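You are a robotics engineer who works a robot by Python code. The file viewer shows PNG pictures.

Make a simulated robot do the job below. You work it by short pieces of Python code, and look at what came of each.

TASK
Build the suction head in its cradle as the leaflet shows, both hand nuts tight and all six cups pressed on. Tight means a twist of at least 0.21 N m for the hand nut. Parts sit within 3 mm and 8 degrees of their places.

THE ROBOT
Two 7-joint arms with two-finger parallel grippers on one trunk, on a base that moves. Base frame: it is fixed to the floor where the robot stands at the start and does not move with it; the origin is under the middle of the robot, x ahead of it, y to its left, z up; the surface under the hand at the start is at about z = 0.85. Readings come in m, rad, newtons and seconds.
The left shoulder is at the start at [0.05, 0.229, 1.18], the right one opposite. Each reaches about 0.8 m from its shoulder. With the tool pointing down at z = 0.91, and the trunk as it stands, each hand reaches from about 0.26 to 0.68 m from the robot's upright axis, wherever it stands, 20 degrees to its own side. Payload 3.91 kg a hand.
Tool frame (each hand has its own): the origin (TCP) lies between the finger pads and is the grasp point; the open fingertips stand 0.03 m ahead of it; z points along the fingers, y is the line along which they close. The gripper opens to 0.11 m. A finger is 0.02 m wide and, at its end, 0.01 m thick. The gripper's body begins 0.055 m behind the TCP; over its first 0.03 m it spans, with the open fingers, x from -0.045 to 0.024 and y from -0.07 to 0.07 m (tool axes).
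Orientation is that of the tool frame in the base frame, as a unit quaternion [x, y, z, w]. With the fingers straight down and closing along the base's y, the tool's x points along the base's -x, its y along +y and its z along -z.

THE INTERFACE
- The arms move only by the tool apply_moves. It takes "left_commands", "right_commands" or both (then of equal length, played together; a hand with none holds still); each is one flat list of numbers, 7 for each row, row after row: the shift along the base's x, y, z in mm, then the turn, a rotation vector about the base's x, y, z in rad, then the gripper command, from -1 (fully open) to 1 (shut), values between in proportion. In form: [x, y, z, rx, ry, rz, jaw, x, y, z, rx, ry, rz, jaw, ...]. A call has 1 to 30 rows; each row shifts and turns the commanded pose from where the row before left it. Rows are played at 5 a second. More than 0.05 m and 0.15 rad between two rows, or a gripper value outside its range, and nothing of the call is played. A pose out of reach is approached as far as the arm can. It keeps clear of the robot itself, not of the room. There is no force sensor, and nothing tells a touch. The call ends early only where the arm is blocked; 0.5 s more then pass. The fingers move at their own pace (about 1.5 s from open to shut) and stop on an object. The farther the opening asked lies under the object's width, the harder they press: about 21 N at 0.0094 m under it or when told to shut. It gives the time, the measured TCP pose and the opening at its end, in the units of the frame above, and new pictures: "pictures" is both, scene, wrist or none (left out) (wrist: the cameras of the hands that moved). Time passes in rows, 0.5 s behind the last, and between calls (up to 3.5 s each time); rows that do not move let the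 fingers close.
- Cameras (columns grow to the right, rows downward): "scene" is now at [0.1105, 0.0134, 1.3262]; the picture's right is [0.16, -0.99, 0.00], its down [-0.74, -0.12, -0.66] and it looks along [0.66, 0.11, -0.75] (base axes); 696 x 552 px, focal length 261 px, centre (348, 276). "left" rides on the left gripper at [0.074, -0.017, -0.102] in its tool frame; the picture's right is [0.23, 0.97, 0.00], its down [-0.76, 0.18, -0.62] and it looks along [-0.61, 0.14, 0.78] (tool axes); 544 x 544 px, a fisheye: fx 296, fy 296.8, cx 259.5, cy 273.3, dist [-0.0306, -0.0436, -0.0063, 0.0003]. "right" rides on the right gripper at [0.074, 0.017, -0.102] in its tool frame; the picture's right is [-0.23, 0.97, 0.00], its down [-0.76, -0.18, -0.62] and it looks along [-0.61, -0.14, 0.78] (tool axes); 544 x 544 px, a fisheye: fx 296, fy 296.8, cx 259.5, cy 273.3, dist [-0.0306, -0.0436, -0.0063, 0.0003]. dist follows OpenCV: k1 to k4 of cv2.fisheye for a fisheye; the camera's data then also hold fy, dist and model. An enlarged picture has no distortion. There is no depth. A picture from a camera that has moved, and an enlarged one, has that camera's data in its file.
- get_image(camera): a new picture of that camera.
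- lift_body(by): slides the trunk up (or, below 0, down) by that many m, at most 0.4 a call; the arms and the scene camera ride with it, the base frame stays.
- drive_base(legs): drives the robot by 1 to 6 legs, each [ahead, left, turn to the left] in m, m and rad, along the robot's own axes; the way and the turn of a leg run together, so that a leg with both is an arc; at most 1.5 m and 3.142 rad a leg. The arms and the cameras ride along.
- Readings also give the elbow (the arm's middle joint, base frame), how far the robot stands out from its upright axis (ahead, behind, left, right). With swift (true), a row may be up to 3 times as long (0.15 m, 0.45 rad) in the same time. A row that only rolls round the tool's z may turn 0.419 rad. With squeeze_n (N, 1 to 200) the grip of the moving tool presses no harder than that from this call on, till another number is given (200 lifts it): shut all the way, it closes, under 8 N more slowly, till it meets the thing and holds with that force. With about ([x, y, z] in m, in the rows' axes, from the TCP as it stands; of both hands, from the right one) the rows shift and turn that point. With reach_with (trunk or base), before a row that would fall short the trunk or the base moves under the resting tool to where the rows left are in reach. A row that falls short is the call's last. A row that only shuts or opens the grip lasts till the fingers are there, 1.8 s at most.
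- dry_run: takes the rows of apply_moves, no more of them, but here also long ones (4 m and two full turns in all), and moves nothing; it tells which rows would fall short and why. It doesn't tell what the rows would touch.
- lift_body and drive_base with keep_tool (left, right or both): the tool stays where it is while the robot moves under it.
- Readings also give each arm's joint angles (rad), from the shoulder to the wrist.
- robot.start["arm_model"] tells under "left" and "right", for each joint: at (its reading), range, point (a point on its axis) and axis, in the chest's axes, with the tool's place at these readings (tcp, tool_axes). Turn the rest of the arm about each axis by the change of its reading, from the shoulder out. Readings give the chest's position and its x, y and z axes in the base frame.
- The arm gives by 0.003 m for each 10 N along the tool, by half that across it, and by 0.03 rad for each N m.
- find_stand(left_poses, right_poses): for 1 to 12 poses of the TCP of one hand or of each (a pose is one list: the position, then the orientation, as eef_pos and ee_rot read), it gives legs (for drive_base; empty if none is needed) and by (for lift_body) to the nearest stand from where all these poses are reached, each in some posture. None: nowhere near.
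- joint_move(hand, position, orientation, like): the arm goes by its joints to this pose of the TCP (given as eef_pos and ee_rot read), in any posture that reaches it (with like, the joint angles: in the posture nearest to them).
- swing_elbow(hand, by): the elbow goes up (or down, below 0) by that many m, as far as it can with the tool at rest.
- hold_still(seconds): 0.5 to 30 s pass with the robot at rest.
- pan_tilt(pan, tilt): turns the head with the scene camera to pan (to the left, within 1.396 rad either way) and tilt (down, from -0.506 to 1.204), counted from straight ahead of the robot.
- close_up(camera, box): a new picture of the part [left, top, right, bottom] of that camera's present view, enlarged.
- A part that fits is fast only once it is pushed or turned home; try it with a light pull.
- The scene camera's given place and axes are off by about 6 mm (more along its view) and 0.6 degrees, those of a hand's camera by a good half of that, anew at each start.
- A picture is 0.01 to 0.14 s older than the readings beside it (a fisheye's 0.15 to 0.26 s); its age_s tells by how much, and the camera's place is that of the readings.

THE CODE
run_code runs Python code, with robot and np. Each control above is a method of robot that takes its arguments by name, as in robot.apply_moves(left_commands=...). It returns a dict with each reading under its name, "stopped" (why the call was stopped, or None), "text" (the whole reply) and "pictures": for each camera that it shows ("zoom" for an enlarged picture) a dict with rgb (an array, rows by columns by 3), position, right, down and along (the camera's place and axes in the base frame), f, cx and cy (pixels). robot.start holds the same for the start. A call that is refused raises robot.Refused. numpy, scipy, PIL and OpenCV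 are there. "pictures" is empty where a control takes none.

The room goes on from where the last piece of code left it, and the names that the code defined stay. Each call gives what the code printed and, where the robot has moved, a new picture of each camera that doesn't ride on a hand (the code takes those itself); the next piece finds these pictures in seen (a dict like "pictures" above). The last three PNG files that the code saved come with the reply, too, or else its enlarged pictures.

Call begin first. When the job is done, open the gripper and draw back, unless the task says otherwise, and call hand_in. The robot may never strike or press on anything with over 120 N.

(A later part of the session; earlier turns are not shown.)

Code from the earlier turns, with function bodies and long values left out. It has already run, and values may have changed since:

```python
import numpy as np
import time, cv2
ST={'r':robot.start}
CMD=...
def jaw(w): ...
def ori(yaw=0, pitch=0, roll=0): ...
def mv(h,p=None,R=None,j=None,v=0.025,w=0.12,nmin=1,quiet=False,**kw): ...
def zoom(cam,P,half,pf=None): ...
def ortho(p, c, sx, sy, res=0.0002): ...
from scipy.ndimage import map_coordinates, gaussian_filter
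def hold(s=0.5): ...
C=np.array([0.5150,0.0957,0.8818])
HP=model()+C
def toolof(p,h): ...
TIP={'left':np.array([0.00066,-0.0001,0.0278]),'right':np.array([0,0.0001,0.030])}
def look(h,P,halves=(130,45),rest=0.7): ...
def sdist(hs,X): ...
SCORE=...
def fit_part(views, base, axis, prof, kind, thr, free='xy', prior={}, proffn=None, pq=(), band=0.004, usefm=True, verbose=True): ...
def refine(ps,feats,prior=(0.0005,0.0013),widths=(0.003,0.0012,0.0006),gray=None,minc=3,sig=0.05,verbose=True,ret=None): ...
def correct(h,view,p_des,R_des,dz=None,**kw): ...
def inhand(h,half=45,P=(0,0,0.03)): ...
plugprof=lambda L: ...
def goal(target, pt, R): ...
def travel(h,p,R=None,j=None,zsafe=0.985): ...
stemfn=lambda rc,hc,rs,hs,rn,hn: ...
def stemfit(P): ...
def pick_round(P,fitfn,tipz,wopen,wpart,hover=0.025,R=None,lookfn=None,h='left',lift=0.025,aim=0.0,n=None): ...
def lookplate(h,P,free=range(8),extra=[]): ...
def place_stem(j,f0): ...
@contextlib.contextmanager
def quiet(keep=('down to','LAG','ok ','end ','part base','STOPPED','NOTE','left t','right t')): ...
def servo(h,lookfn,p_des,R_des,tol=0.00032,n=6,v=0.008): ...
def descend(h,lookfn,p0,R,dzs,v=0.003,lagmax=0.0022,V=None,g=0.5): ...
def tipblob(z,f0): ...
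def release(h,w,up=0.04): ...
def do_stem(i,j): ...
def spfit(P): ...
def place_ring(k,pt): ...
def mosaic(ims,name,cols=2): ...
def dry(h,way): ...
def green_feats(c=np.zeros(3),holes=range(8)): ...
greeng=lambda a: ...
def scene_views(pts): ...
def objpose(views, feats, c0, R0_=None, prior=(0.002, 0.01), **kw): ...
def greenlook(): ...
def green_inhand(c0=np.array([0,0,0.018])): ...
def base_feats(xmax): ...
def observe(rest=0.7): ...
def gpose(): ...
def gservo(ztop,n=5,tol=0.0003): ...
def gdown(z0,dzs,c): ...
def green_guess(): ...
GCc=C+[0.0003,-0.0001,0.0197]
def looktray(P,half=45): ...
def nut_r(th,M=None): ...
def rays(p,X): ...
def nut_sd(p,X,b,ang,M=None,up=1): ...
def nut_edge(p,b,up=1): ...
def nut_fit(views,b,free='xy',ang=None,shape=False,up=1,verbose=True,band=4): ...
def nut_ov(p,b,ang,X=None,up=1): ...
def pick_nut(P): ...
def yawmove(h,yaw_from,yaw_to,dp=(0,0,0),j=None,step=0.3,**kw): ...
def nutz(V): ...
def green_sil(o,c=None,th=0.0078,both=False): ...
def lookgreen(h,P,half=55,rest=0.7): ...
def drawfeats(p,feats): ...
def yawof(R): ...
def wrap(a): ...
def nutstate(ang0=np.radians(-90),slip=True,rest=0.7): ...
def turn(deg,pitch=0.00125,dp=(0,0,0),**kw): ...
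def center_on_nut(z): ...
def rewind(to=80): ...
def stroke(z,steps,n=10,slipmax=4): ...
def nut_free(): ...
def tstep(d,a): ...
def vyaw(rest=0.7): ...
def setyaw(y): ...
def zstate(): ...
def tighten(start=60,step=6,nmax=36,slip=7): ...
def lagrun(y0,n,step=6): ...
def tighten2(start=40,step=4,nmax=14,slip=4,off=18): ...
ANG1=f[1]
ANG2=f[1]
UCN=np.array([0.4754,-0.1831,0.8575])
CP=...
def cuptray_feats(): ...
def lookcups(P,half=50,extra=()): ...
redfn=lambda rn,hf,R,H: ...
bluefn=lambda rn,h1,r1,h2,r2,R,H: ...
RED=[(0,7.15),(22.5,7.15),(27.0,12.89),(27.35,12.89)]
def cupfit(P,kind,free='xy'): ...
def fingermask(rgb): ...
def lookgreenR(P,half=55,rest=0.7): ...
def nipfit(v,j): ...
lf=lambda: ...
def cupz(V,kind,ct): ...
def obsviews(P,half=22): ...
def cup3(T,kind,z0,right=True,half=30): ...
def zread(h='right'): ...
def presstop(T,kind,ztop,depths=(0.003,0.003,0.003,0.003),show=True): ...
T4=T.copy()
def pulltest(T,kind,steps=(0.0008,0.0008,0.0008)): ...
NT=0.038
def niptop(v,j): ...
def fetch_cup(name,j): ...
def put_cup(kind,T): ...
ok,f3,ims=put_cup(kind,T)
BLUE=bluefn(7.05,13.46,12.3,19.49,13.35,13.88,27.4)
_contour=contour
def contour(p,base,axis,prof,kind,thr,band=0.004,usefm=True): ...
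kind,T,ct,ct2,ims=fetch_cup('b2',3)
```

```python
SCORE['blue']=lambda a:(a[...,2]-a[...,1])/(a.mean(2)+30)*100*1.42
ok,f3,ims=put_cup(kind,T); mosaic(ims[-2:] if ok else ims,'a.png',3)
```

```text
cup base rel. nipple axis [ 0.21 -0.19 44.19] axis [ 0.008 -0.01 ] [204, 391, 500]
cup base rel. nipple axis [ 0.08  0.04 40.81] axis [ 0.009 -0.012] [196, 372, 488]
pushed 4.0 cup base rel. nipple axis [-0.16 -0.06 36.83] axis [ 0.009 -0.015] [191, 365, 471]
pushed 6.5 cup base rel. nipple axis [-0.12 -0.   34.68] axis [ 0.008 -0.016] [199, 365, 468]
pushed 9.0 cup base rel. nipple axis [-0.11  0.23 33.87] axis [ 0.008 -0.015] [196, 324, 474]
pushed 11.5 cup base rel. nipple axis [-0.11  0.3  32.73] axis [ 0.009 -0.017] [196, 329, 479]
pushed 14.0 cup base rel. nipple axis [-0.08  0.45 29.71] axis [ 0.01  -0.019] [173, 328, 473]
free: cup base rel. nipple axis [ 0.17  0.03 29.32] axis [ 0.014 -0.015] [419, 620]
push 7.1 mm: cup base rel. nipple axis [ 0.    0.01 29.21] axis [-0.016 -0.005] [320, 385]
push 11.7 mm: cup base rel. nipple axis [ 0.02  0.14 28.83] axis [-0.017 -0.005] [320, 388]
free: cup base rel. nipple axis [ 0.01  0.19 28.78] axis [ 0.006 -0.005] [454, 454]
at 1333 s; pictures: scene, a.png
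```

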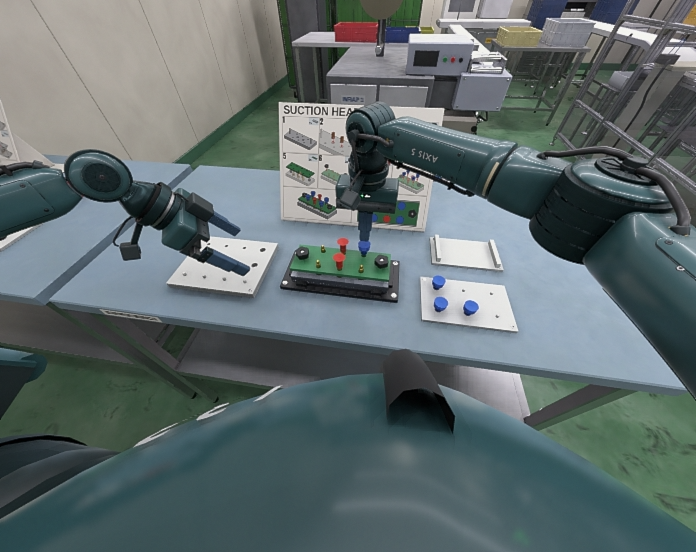

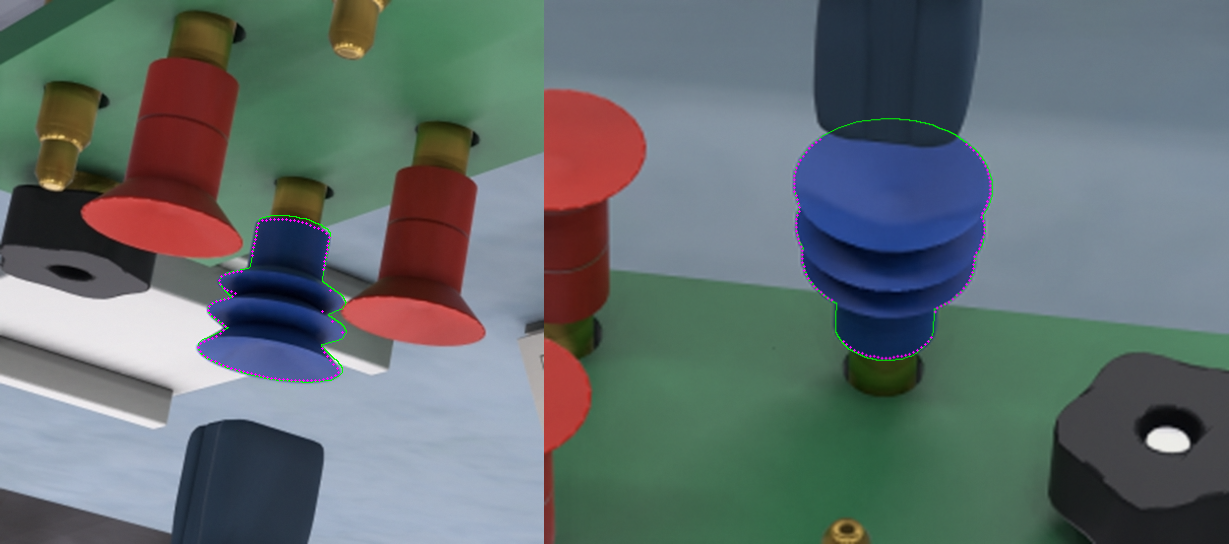

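```python
kind,T,ct,ct2,ims0=fetch_cup('b1',0)
assert np.linalg.norm(ct-ct2)<0.002
ok,f3,ims=put_cup(kind,T); mosaic(ims0+(ims[-2:] if ok else ims),'a.png',3)
```

```text
part base in tool [ 0.87 -0.29 42.74] tip z 870.24
right t=1343.8 pos [ 445.8 -183.4  901.2] err [ 0.  -0.8  4.4] rerr(mrad) [-1.8  4.3  0.2] w 25.3
nipple [-0.38 -0.32 38.  ] 2.07
fit n [371] med 0.59 px base [ 0.45 -0.07 43.74] axis [-0.007 -0.012 -1.   ] []
cup base rel. nipple axis [-0.32  0.07 44.57] axis [0.001 0.006] [186, 262, 447]
in hand: own camera [ 0.45 -0.07 43.74] three views [ 0.89 -0.21 42.79]
cup base rel. nipple axis [-0.28  0.07 44.63] axis [0.001 0.005] [198, 284, 455]
cup base rel. nipple axis [-0.4   0.11 41.06] axis [0.003 0.003] [175, 292, 496]
pushed 4.0 cup base rel. nipple axis [-0.27 -0.28 37.31] axis [ 0.003 -0.001] [213, 289, 480]
pushed 6.5 cup base rel. nipple axis [-0.25 -0.15 35.36] axis [0.004 0.004] [222, 280, 460]
pushed 9.0 cup base rel. nipple axis [-0.06 -0.21 34.32] axis [0.008 0.007] [200, 297, 459]
pushed 11.5 cup base rel. nipple axis [-0.15 -0.14 32.71] axis [0.009 0.003] [196, 305, 449]
pushed 14.0 cup base rel. nipple axis [-0.1  -0.14 29.61] axis [0.01  0.004] [206, 401, 405]
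free: cup base rel. nipple axis [-0.08 -0.31 29.33] axis [ 0.008 -0.008] [499, 624]
push 6.3 mm: cup base rel. nipple axis [ 0.08 -0.09 28.99] axis [-0.006 -0.004] [323, 366]
push 10.9 mm: cup base rel. nipple axis [ 0.3   0.13 28.64] axis [-0.006  0.007] [319, 415]
free: cup base rel. nipple axis [ 0.19  0.15 28.66] axis [ 0.008 -0.002] [553, 481]
at 1377 s; pictures: scene, a.png
```

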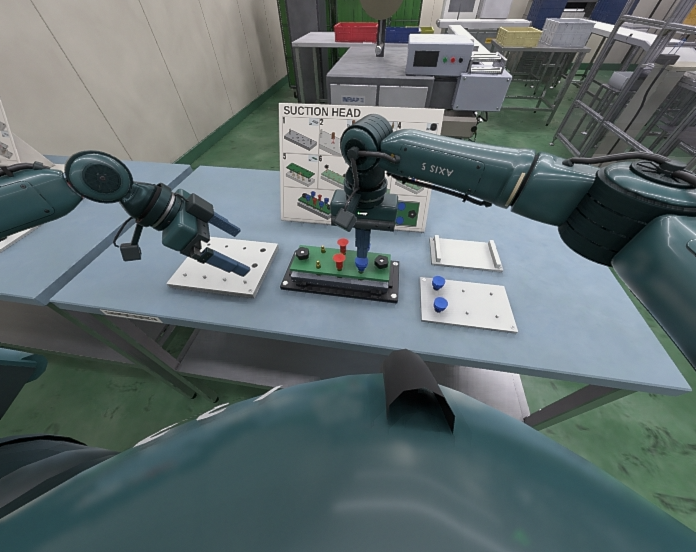

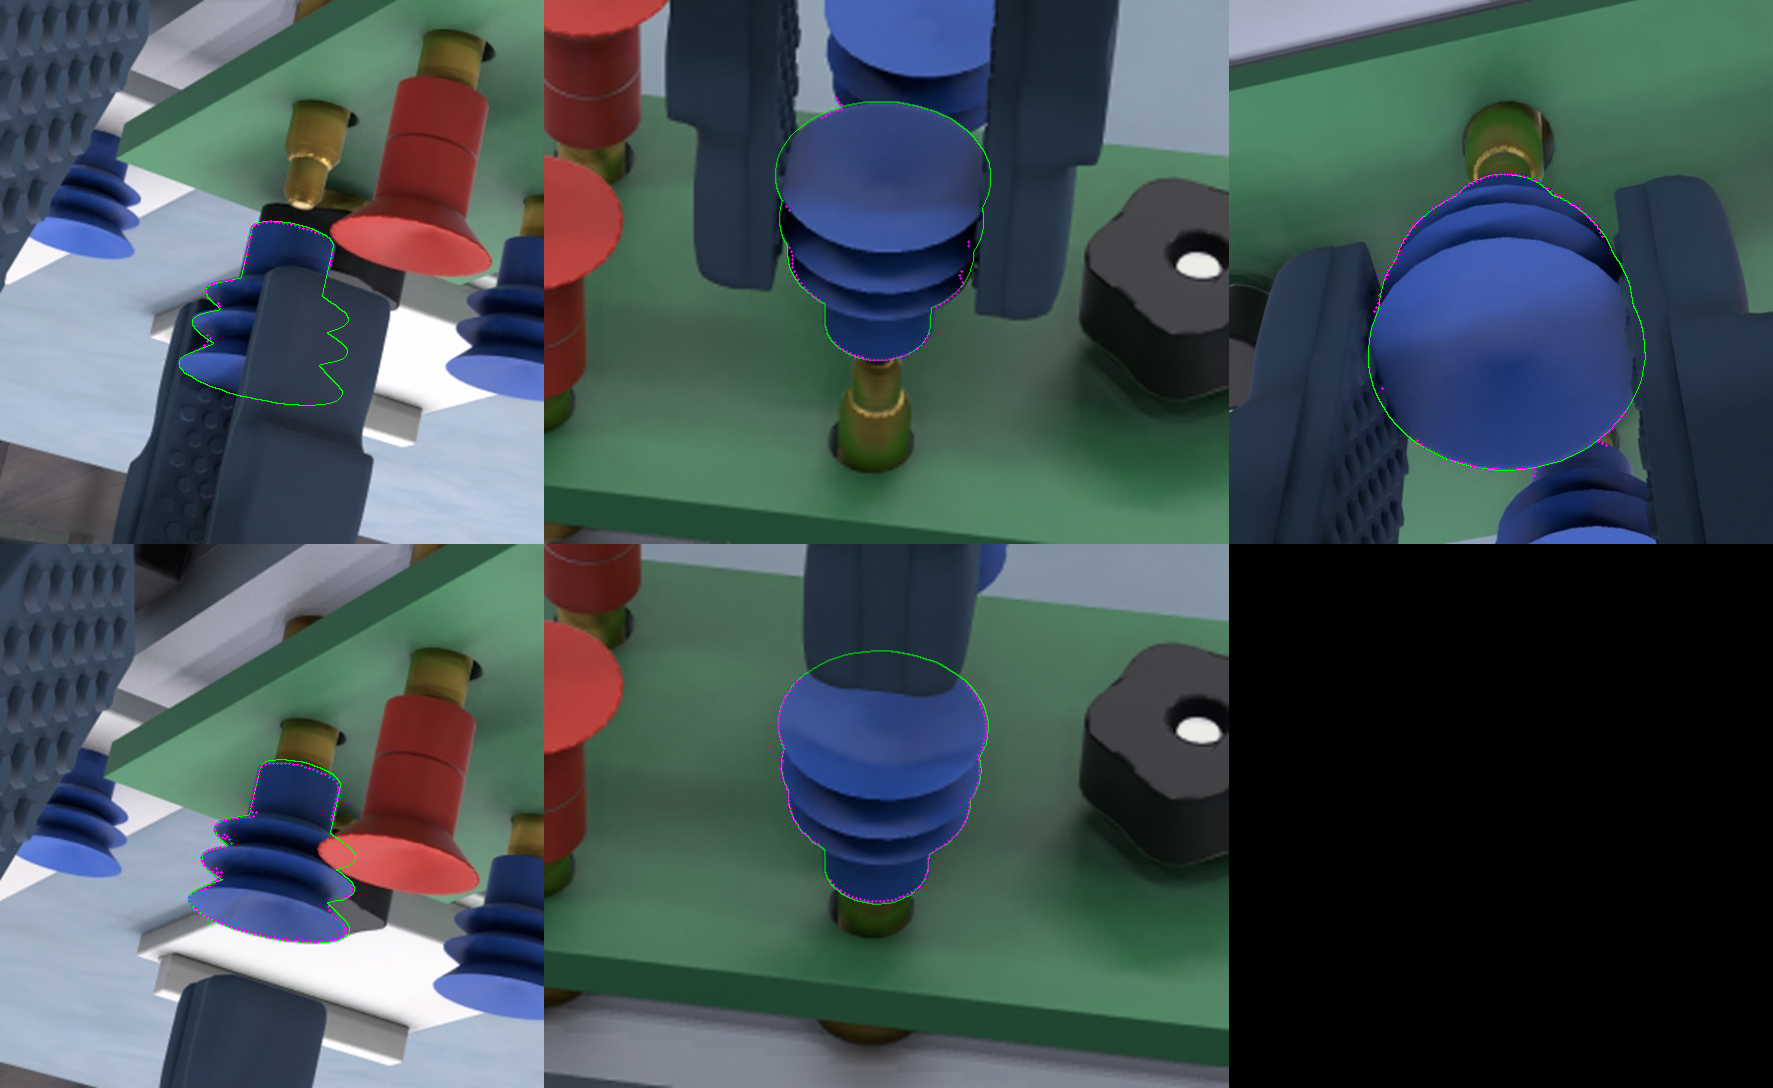

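```python
mv('right',[*CMD['right']['p'][:2],1.01],v=0.012,quiet=True)
RPARK=((0.40,-0.36,1.06),ori(0))
mv('right',*RPARK,j=-1)
mv('left',(0.45,0.25,1.02),ori(0))
for n in ('b4','b3'):
    P=CP[n]; dry('left',[((P[0],0.0,1.005),ori(0)),((P[0],P[1],1.005),ori(0)),((P[0],P[1],0.895),ori(0))])
ROBS=((0.39,0.0,1.0),ori(35,-35))
dry('right',[((0.39,-0.15,1.02),ori(10,-15)),ROBS])
```

```text
right t=1381.7 pos [ 397.4 -359.7 1061.9] err [-2.6  0.3  1.9] rerr(mrad) [ 4.  4. -4.] w 109.8
left t=1384.1 pos [ 451.2  252.9 1022.8] err [1.2 2.9 2.8] rerr(mrad) [4. 0. 4.] w 110.1
every row is in reach
every row is in reach
every row is in reach
at 1384 s; pictures: scene
```

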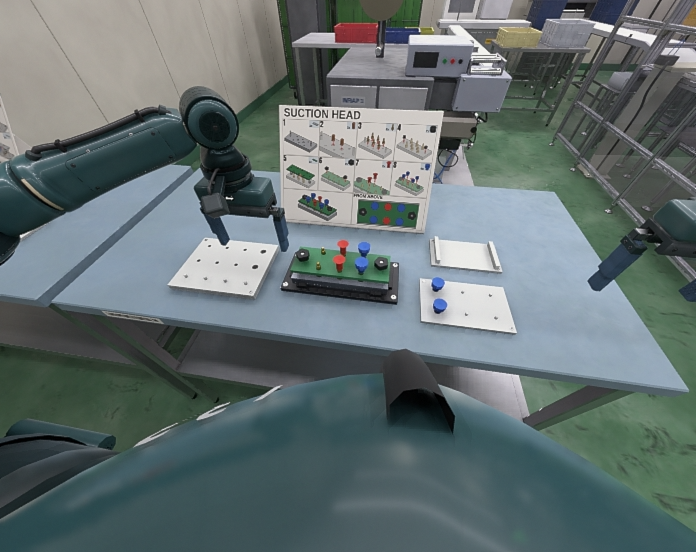

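```python
HA,HO='left','right'
def lookcups(P,half=50,extra=()):
    V=look(HA,P,(half,)+tuple(extra)+((UCN+[-0.04,-0.075,0],65),(UCN+[-0.04,0.075,0],65),(UCN+[0.03,-0.075,0],55),(UCN+[0.03,0.075,0],55)))
    return refine(V,cuptray_feats(),prior=(0.001,0.0013))
def lookgreenR(P,half=55,rest=0.7):
    if rest: hold(rest)
    V=look(HA,P,(half,(GCc+[-0.03,-0.085,0],60),(GCc+[-0.03,0.085,0],60),([P[0]-0.01,P[1],GCc[2]],100)),rest=0); o=V[0]['position']
    return refine(V,green_sil(o),gray=greeng,prior=(0.0008,0.0013),widths=(0.003,0.0012,0.0006),minc=5)
def obsviews(P,half=22):
    s=1 if HO=='left' else -1
    LV=look(HO,P,(half,(GCc+[0,0.07*s,0],70),(GCc+[0,-0.05*s,0],55)))
    LV=refine(LV,green_sil(LV[0]['position']),gray=greeng,prior=(0.001,0.002),widths=(0.004,0.0015,0.0007),minc=5)
    SV=scene_views([(P,14),(GCc+[0,0.06,0],38),(GCc+[0,-0.06,0],38)])
    SV=refine(SV,green_sil(SV[0]['position']),gray=greeng,prior=(0.002,0.004),widths=(0.005,0.002,0.001),minc=5)
    return LV,SV
def presstop(T,kind,ztop,depths=(0.006,0.005)):
    h=HA; mv(h,j=1,quiet=True); hold(1.2)
    lf=lambda:lookgreenR(T); R=ori(0)
    p0=goal([T[0],T[1],ztop+0.003],TIP[h],R)
    with quiet(('STOP','NOTE')): V=servo(h,lf,p0,R,tol=0.0008)
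    e=p0-toolof(V[0],h)[0]; zc=CMD[h]['p'][2]+e[2]; err0=zread(h)-CMD[h]['p'][2]
    mv(h,CMD[h]['p']+[0,0,e[2]-0.003],v=0.002,quiet=True); ims=None; zb=ztop-C[2]-0.0274
    for d in depths:
        mv(h,CMD[h]['p']-[0,0,d],v=0.002,quiet=True,tol=0.025); hold(0.5)
        print('push %.1f mm:'%((zread(h)-CMD[h]['p'][2]-err0)*1000),end=' '); f3,ims=cup3(T,kind,zb,right=False); zb=f3[0][2]-C[2]
    mv(h,[*CMD[h]['p'][:2],zc+0.012],v=0.003,quiet=True,tol=0.025)
    print('free:',end=' '); f3,ims2=cup3(T,kind,zb,right=False)
    return f3,ims+ims2
def put_cup(kind,T):
    h=HA; zb=NT+0.005
    for i in range(5):
        f3,ims=cup3(T,kind,zb); e=T+[0,0,0.003]-f3[0]; zb=f3[0][2]-C[2]
        if np.linalg.norm(e[:2])<0.00045 and abs(e[2])<0.001 or i==4: break
        mv(h,CMD[h]['p']+e*[0.65,0.65,1],v=0.003,quiet=True); zb+=e[2]
    zstart=zb; pushed=0
    for d in (0.004,0.0025,0.0025,0.0025,0.0025,0.0025):
        top=f3[0]+f3[1]*0.0274; tgt=T if zb>NT-0.002 else f3[0]; e=(tgt-(f3[0] if zb>NT-0.002 else top))[:2]
        mv(h,CMD[h]['p']+np.r_[0.5*np.clip(e,-0.0015,0.0015),-d],v=0.002,quiet=True,tol=0.02); pushed+=d
        print('pushed %.1f'%(pushed*1000),end=' '); f3,ims=cup3(T,kind,zb-d*0.6); zb=f3[0][2]-C[2]
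        if np.linalg.norm(f3[1][:2])>0.1: print('TILT'); return False,f3,ims
        if zb<0.0305: break
    if zb>0.0325: print('NOT ON'); return False,f3,ims
    lag=pushed-(zstart-zb)
    mv(h,CMD[h]['p']+[0,0,max(lag-0.0015,0)],v=0.001,quiet=True,tol=0.02)
    mv(h,j=jaw(0.035),quiet=True); hold(0.5); mv(h,CMD[h]['p']+[0,0,0.027],v=0.007,quiet=True)
    print('free:',end=' '); f3,ims=cup3(T,kind,zb,right=False)
    Tn=T.copy(); Tn[:2]=f3[0][:2]
    f3,ims=presstop(Tn,kind,f3[0][2]+0.0274)
    return True,f3,ims
def fetch_cup(name,j,after=None):
    h=HA; kind='blue'; prof,thr=BLUE,55; P=CP[name]; R=ori(0)
    if CMD[h]['p'][2]<1.0: mv(h,[*CMD[h]['p'][:2],1.005],v=0.012,quiet=True)
    mv(h,(P[0],P[1],1.005),R,quiet=True)
    with quiet(): bt,im0,zi0=pick_round(P,cupfit(P,kind),UCN[2]+0.013,0.040,0.027,hover=0.025,aim=0.015,lookfn=lambda A:lookcups(A,55),h=h,lift=0.02)
    travel(h,(HP[j][0],HP[j][1],1.005),R,zsafe=1.005)
    if after: after()
    mv(h,(HP[j][0],HP[j][1],0.995),quiet=True)
    with quiet(()): V=lookgreenR(HP[j]+[0,0,0.03],40)
    c,r_=niptop(V[0],j); print('nipple',np.round((c-HP[j])*1000,2),round(float(r_),2)); T=c.copy()
    assert np.linalg.norm((c-HP[j])[:2])<0.0015 and 1.5<r_<2.6
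    zi=inhand(h,55,(0,0,0.025)); f=fit_part(zi,bt,[0,0,-1],prof,kind,thr,'xyab'); ct=f[0].copy()
    assert np.linalg.norm(f[1][:2])<0.04
    with quiet(): correct(h,V[0],goal(T+[0,0,0.005],ct,R),R,v=0.008)
    f3,ims=cup3(T,kind,NT+0.005)
    with quiet(()): V=lookgreenR(T,rest=0)
    tp,tR=toolof(V[0],h); ct2=tR.inv().apply(f3[0]-tp); print('in hand: own camera',np.round(ct*1000,2),'three views',np.round(ct2*1000,2))
    return kind,T,ct,ct2,ims
def robs(): mv('right',(0.39,-0.15,1.02),ori(10,-15)); mv('right',(0.39,-0.02,1.0),ori(35,-35))
kind,T,ct,ct2,ims=fetch_cup('b4',5,robs); mosaic(ims,'a.png',3)
```

```text
part base in tool [ 0.26 -0.56 39.5 ] tip z 869.2
left t=1396.5 pos [ 504.8 -123.1  897.1] err [0.1 3.2 3.2] rerr(mrad) [ 6.4 -3.3 -0.9] w 25.5
right t=1404.2 pos [ 386.9 -149.4 1022.4] err [-3.1  0.6  2.4] rerr(mrad) [-4.6 -0.3 -1.5] w 109.8
right t=1406.0 pos [ 387.1  -20.8 1001.8] err [-2.9 -0.8  1.8] rerr(mrad) [-3.3 -3.2 -3.3] w 109.8
nipple [-0.67 -0.32 38.  ] 1.84
fit n [524] med 0.23 px base [ 0.38  0.23 39.5 ] axis [-0.013 -0.004 -1.   ] []
cup base rel. nipple axis [-0.63 -0.66 44.11] axis [0.004 0.004] [262, 316, 507]
in hand: own camera [ 0.38  0.23 39.5 ] three views [ 0.23 -0.02 39.54]
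at 1409 s; pictures: scene, a.png
```

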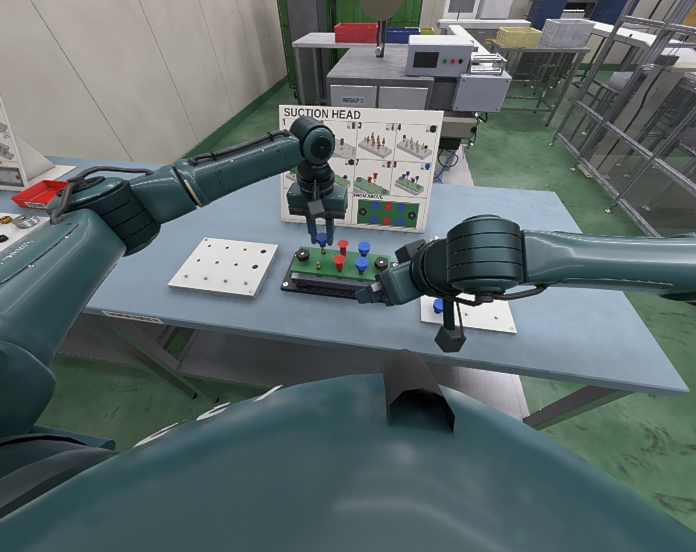

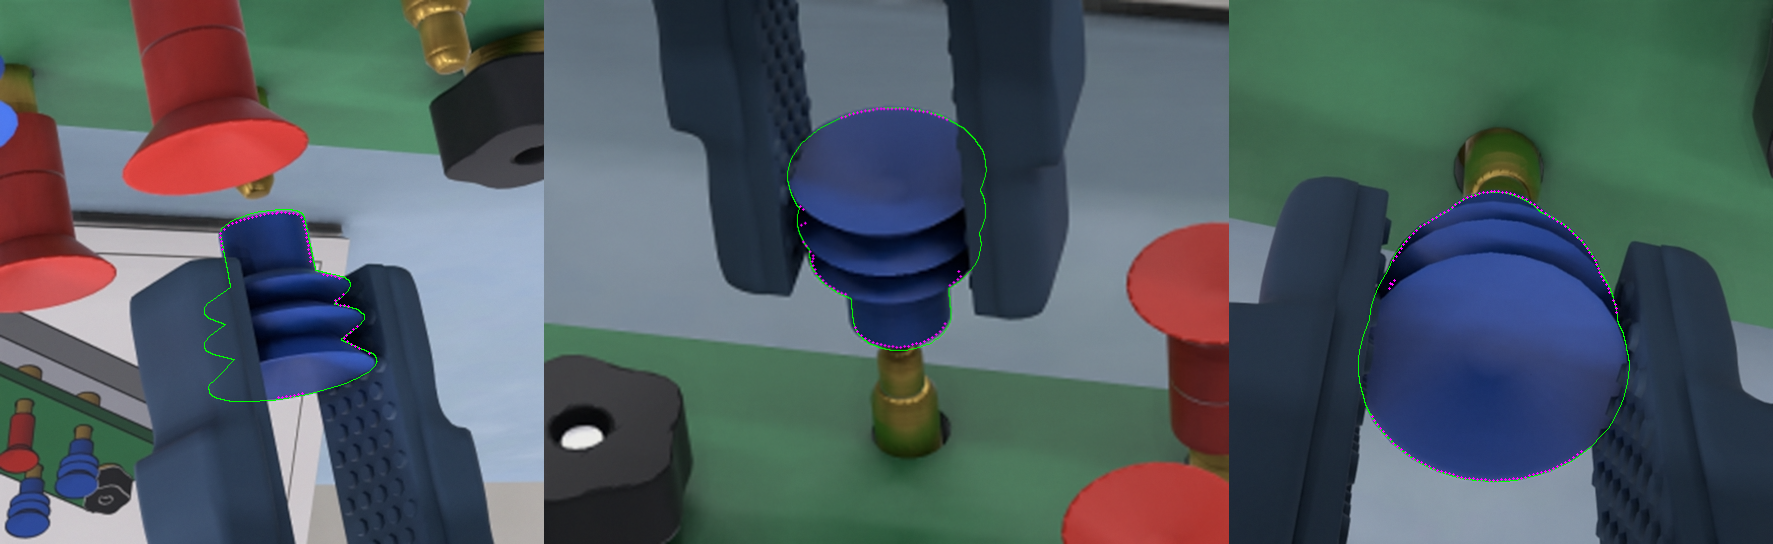

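```python
ok,f3,ims=put_cup(kind,T); mosaic(ims[-2:] if ok else ims,'a.png',3)
```

```text
cup base rel. nipple axis [-0.54 -0.67 44.13] axis [0.006 0.004] [273, 316, 469]
cup base rel. nipple axis [ 0.46  0.67 40.53] axis [0.008 0.005] [275, 327, 514]
cup base rel. nipple axis [ 0.66 -0.35 41.58] axis [0.007 0.001] [280, 327, 491]
cup base rel. nipple axis [ 0.59 -0.34 40.58] axis [0.008 0.002] [262, 313, 494]
cup base rel. nipple axis [-0.81  0.1  41.54] axis [-0.003  0.02 ] [291, 320, 473]
pushed 4.0 cup base rel. nipple axis [-0.11  0.22 36.52] axis [ 0.005 -0.002] [177, 291, 494]
pushed 6.5 cup base rel. nipple axis [-0.1   0.18 35.02] axis [ 0.008 -0.002] [172, 303, 471]
pushed 9.0 cup base rel. nipple axis [-0.07  0.33 34.3 ] axis [ 0.009 -0.004] [170, 289, 468]
pushed 11.5 cup base rel. nipple axis [ 0.01  0.02 32.66] axis [ 0.01  -0.003] [194, 295, 490]
pushed 14.0 cup base rel. nipple axis [-0.09 -0.14 32.36] axis [ 0.005 -0.005] [159, 290, 486]
pushed 16.5 cup base rel. nipple axis [-0.02 -0.13 28.99] axis [ 0.011 -0.005] [130, 286, 482]
free: cup base rel. nipple axis [-0.14  0.   29.08] axis [0.018 0.002] [413, 579]
push 7.4 mm: cup base rel. nipple axis [ 1.4   0.14 28.15] axis [0.01  0.007] [309, 368]
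push 11.6 mm: cup base rel. nipple axis [ 1.73 -0.12 27.58] axis [0.005 0.004] [303, 373]
free: cup base rel. nipple axis [ 1.24 -0.02 28.33] axis [0.003 0.005] [474, 432]
at 1440 s; pictures: scene, a.png
```

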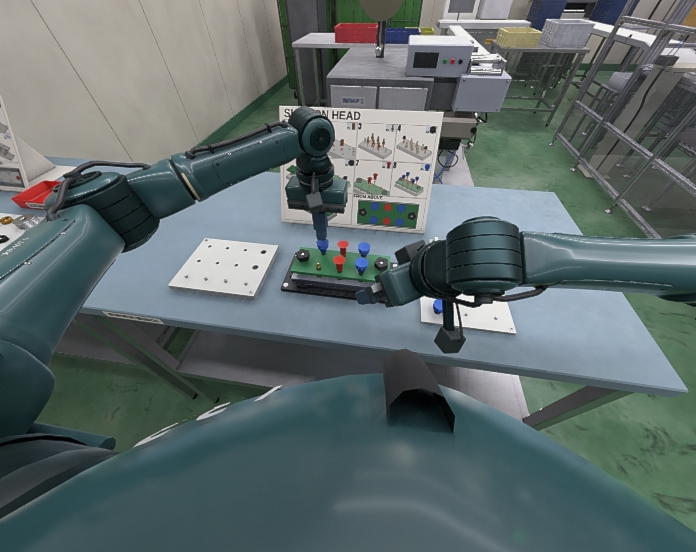

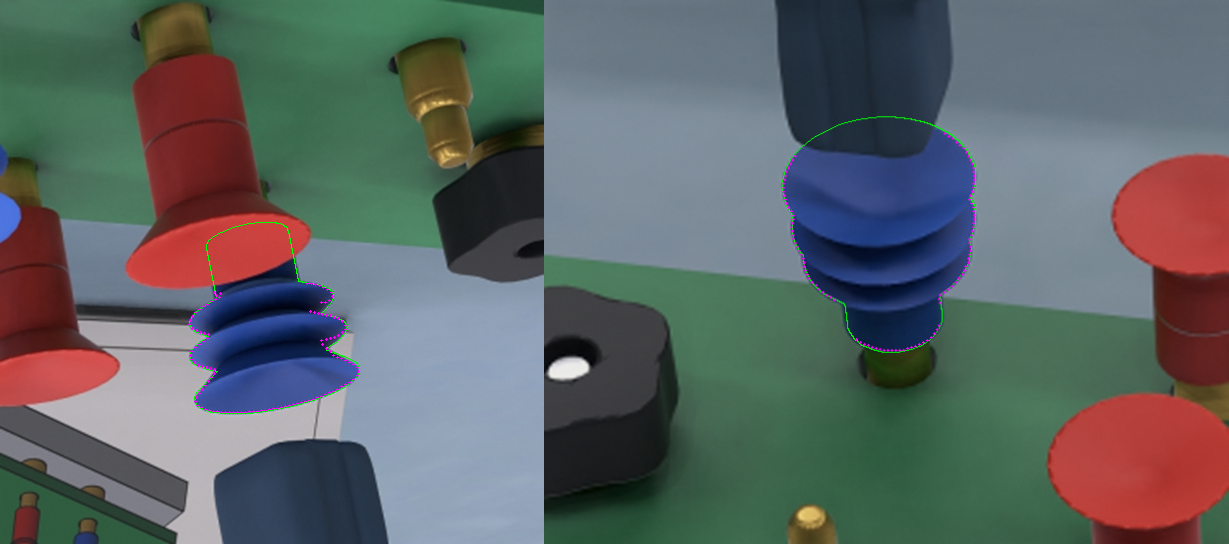

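```python
mv('left',[*CMD['left']['p'][:2],1.01],v=0.012,quiet=True)
mv('left',(0.45,0.27,1.02),ori(0),j=-1,quiet=True); mv('left',(0.42,0.33,1.0),ori(-62,-35))
mv('right',(0.42,-0.12,1.02),ori(0))
HA,HO='right','left'
kind,T,ct,ct2,ims0=fetch_cup('b3',2)
assert np.linalg.norm(ct-ct2)<0.002
ok,f3,ims=put_cup(kind,T); mosaic(ims0+(ims[-2:] if ok else ims),'a.png',3)
```

```text
left t=1445.3 pos [ 421.2  332.7 1004.3] err [1.2 2.7 4.3] rerr(mrad) [-5.1 -5.2 -2.4] w 109.1
right t=1447.3 pos [ 417.9 -120.  1023.7] err [-2.1 -0.   3.7] rerr(mrad) [2. 2. 4.] w 109.8
part base in tool [-0.11 -0.21 43.57] tip z 871.07
right t=1456.6 pos [ 444.8 -123.6  901.4] err [-1.1 -0.6  3.8] rerr(mrad) [3.  4.8 2.1] w 25.6
nipple [-0.38 -0.27 38.  ] 2.02
fit n [349] med 0.26 px base [-0.13  0.27 43.57] axis [-0.006 -0.005 -1.   ] []
cup base rel. nipple axis [ 0.43 -0.67 44.02] axis [0.009 0.001] [258, 292, 422]
in hand: own camera [-0.13  0.27 43.57] three views [-0.11  0.17 43.61]
cup base rel. nipple axis [ 0.41 -0.63 44.05] axis [0.009 0.001] [252, 290, 422]
cup base rel. nipple axis [ 0.23  0.26 40.67] axis [ 0.005 -0.001] [259, 337, 452]
pushed 4.0 cup base rel. nipple axis [-0.1   0.06 36.52] axis [0.027 0.001] [246, 312, 467]
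pushed 6.5 cup base rel. nipple axis [-0.14 -0.02 34.87] axis [0.027 0.002] [215, 318, 436]
pushed 9.0 cup base rel. nipple axis [-0.17  0.04 33.6 ] axis [ 0.026 -0.   ] [252, 319, 462]
pushed 11.5 cup base rel. nipple axis [-0.18  0.03 32.55] axis [0.024 0.001] [237, 297, 431]
pushed 14.0 cup base rel. nipple axis [-0.33  0.   29.66] axis [ 0.019 -0.004] [221, 320, 427]
free: cup base rel. nipple axis [-0.26 -0.05 29.73] axis [ 0.005 -0.016] [378, 562]
push 4.8 mm: cup base rel. nipple axis [ 0.06 -0.09 29.22] axis [-0.006 -0.001] [287, 319]
push 9.8 mm: cup base rel. nipple axis [ 0.11 -0.01 28.77] axis [-0.005  0.   ] [298, 300]
free: cup base rel. nipple axis [ 0.02  0.26 28.83] axis [ 0.003 -0.014] [441, 416]
at 1491 s; pictures: scene, a.png
```

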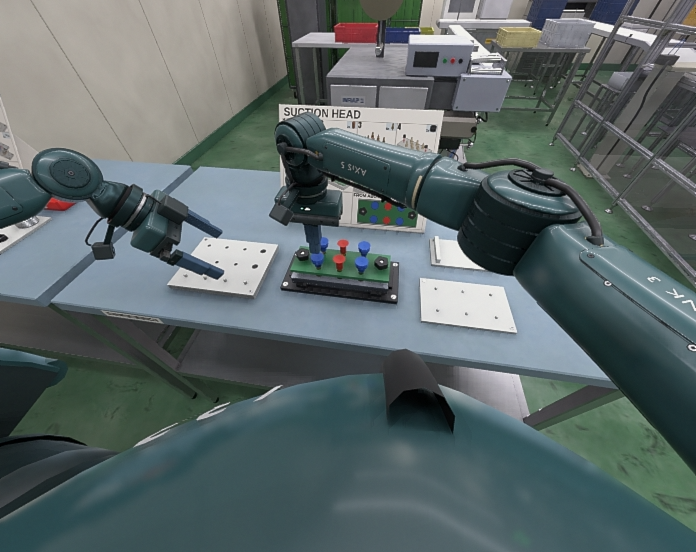

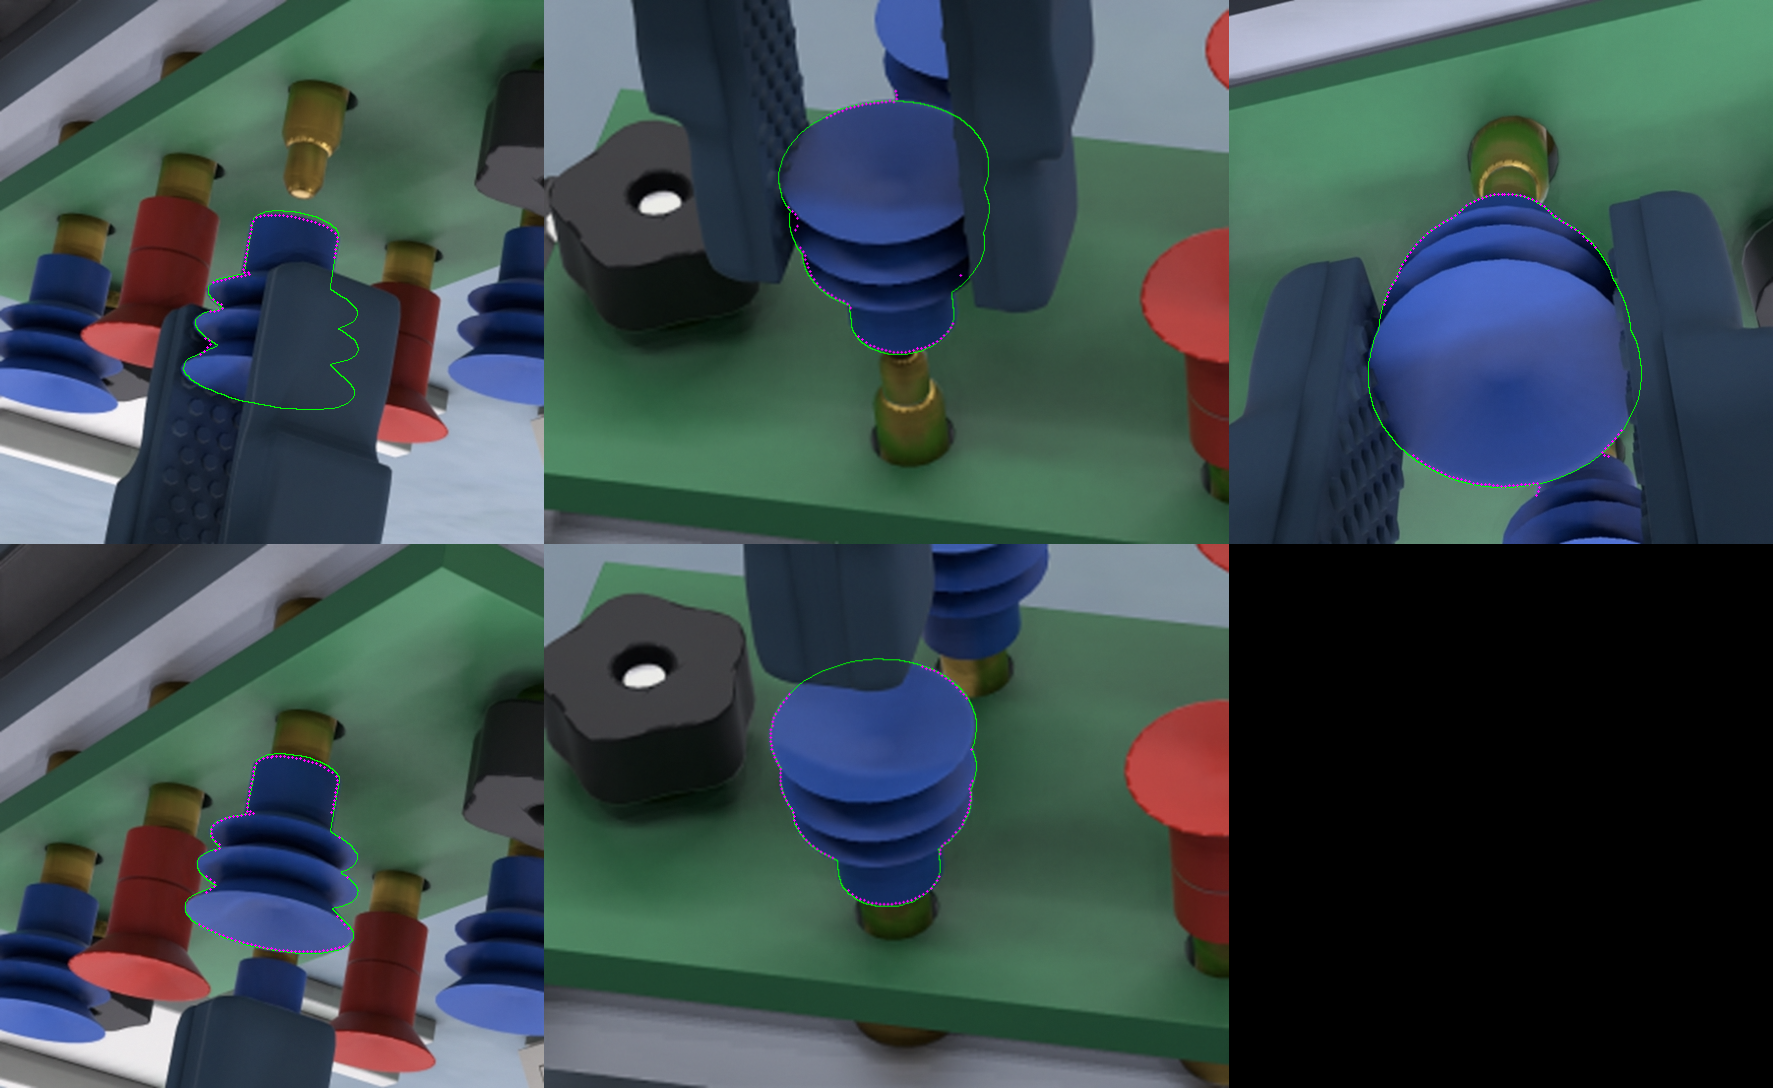

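```python
mv('right',[*CMD['right']['p'][:2],1.02],v=0.012,quiet=True)
mv('right',(0.50,0.08,1.04),ori(0),j=-1); hold(1.0)
for j in range(6):
    print(j,end=' '); f3,ims=cup3(HP[j],'red' if j in (1,4) else 'blue',0.029)
for k,ax_ in enumerate((C+[0.00005,-0.09055,0.0197],C+[-0.0005,0.08955,0.0197])):
    with quiet(()): V=lookgreenR(ax_+[0,0,0.012],40,rest=0)
    f=nut_fit(V[0],ax_,'xy')
print('earlier angles',np.degrees(ANG1)%72,np.degrees(ANG2)%72)
with quiet(()): Vt=lookgreenR(GCc+[0,0,0.02],115,rest=0)[0]
top=ortho(Vt,GCc+[0,0,0.028],0.14,0.28,0.0003)[0]
mv('right',(0.38,-0.30,1.08),ori(0)); mv('left',(0.38,0.33,1.08),ori(0),j=-1); hold(2.0)
mosaic([zoom('scene',GCc+[0,0,0.005],62),zoom('scene',(0.73,0.1,0.92),85),top],'a.png',2)
print(ST['r']['text'])
```

```text
right t=1493.2 pos [ 500.2   78.3 1045.2] err [ 0.2 -1.7  5.2] rerr(mrad) [-2.  4. -4.] w 94.4
0 cup base rel. nipple axis [-0.2  -0.51 28.83] axis [ 0.001 -0.   ] [456, 674, 433]
1 cup base rel. nipple axis [-0.67 -0.6  29.16] axis [0.004 0.004] [494, 670, 422]
2 cup base rel. nipple axis [-0.55 -0.25 28.81] axis [ 0.001 -0.002] [430, 573, 424]
3 cup base rel. nipple axis [-0.31 -0.14 28.89] axis [-0.003  0.004] [355, 659, 468]
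4 cup base rel. nipple axis [-0.52  0.03 29.21] axis [0.002 0.003] [480, 641, 452]
5 cup base rel. nipple axis [-0.18 -0.28 28.87] axis [-0.005 -0.008] [529, 591, 371]
nut n [272] inl 80 base [514.6   3.7 901.5] ang 28.4 
nut n [268] inl 76 base [514.86 186.63 901.5 ] ang 24.8 
earlier angles 26.643003583954652 24.956983115760774
right t=1502.4 pos [ 377.6 -299.3 1084.9] err [-2.4  0.7  4.9] rerr(mrad) [-0.  4. -4.] w 109.9
left t=1505.1 pos [ 381.3  332.3 1083.8] err [1.3 2.3 3.8] rerr(mrad) [ 2. -2.  8.] w 109.1
t: 1507.1
left_eef_pos: [0.3812, 0.3321, 1.084]
left_ee_rot: [-0.003, 1.0, 0.002, 0.001]
left_gripper_width: 0.1091
left_joint angles: [1.361, 1.241, -1.026, 2.021, 1.66, -1.911, 0.78]
left_elbow: [0.1663, 0.5192, 1.1737]
right_eef_pos: [0.3778, -0.2993, 1.0852]
right_ee_rot: [0.002, 1.0, 0.0, -0.002]
right_gripper_width: 0.1099
right_joint angles: [1.581, 1.199, -1.279, 2.065, -1.419, 1.838, -2.25]
right_elbow: [0.1822, -0.5105, 1.1923]
trunk travel left (down, up): [-0.405, 0.098]
robot x, y, heading: [0.0004, 0.001, 0.004]
stands out: [0.429, 0.295, 0.585, 0.577]
chest position: [-0.0002, 0.0012, 1.1866]
chest axes: [[1.0, 0.0, 0.0], [0.0, 1.0, 0.0], [0.0, 0.0, 1.0]]
head pan, tilt: [0.162, 0.845]
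at 1507 s; pictures: scene, a.png
```

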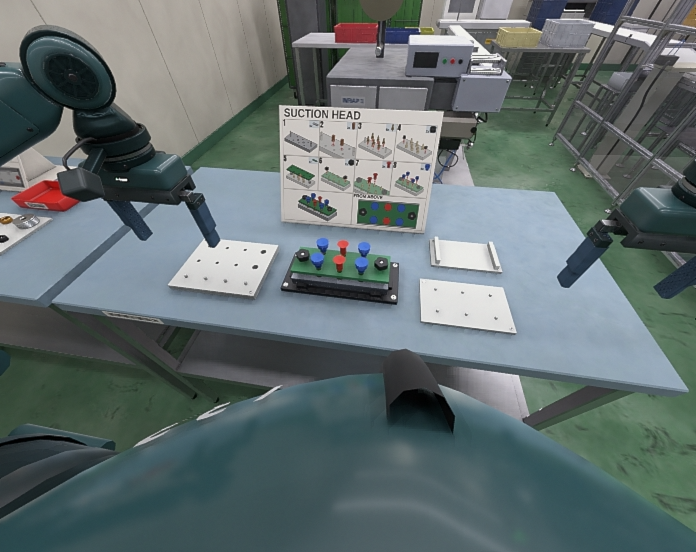

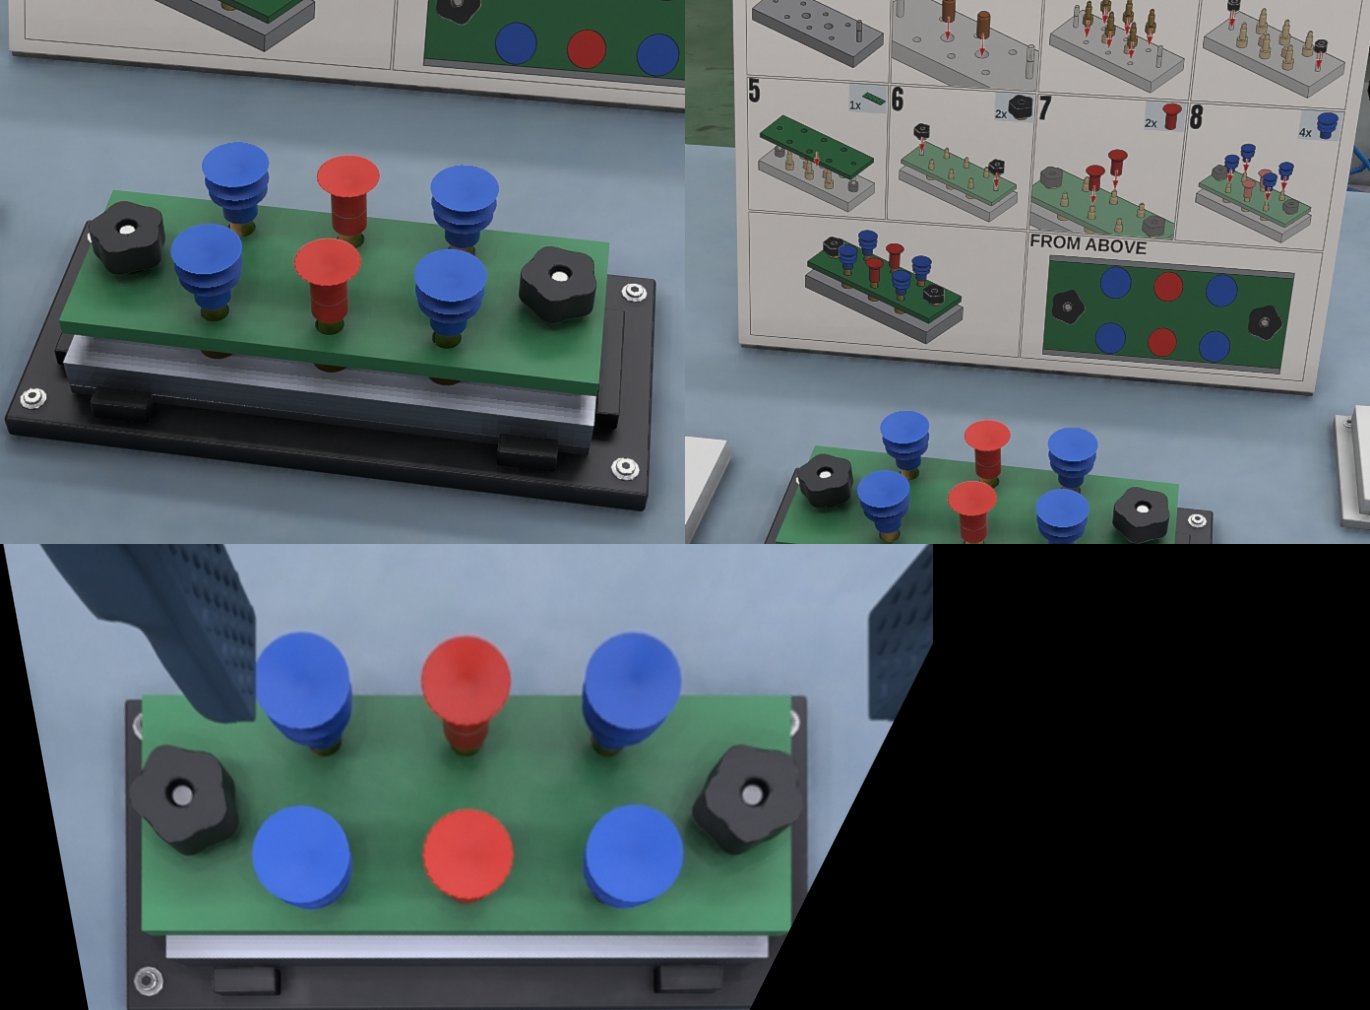

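Request:
hand_in()

```text
Handed in.
```

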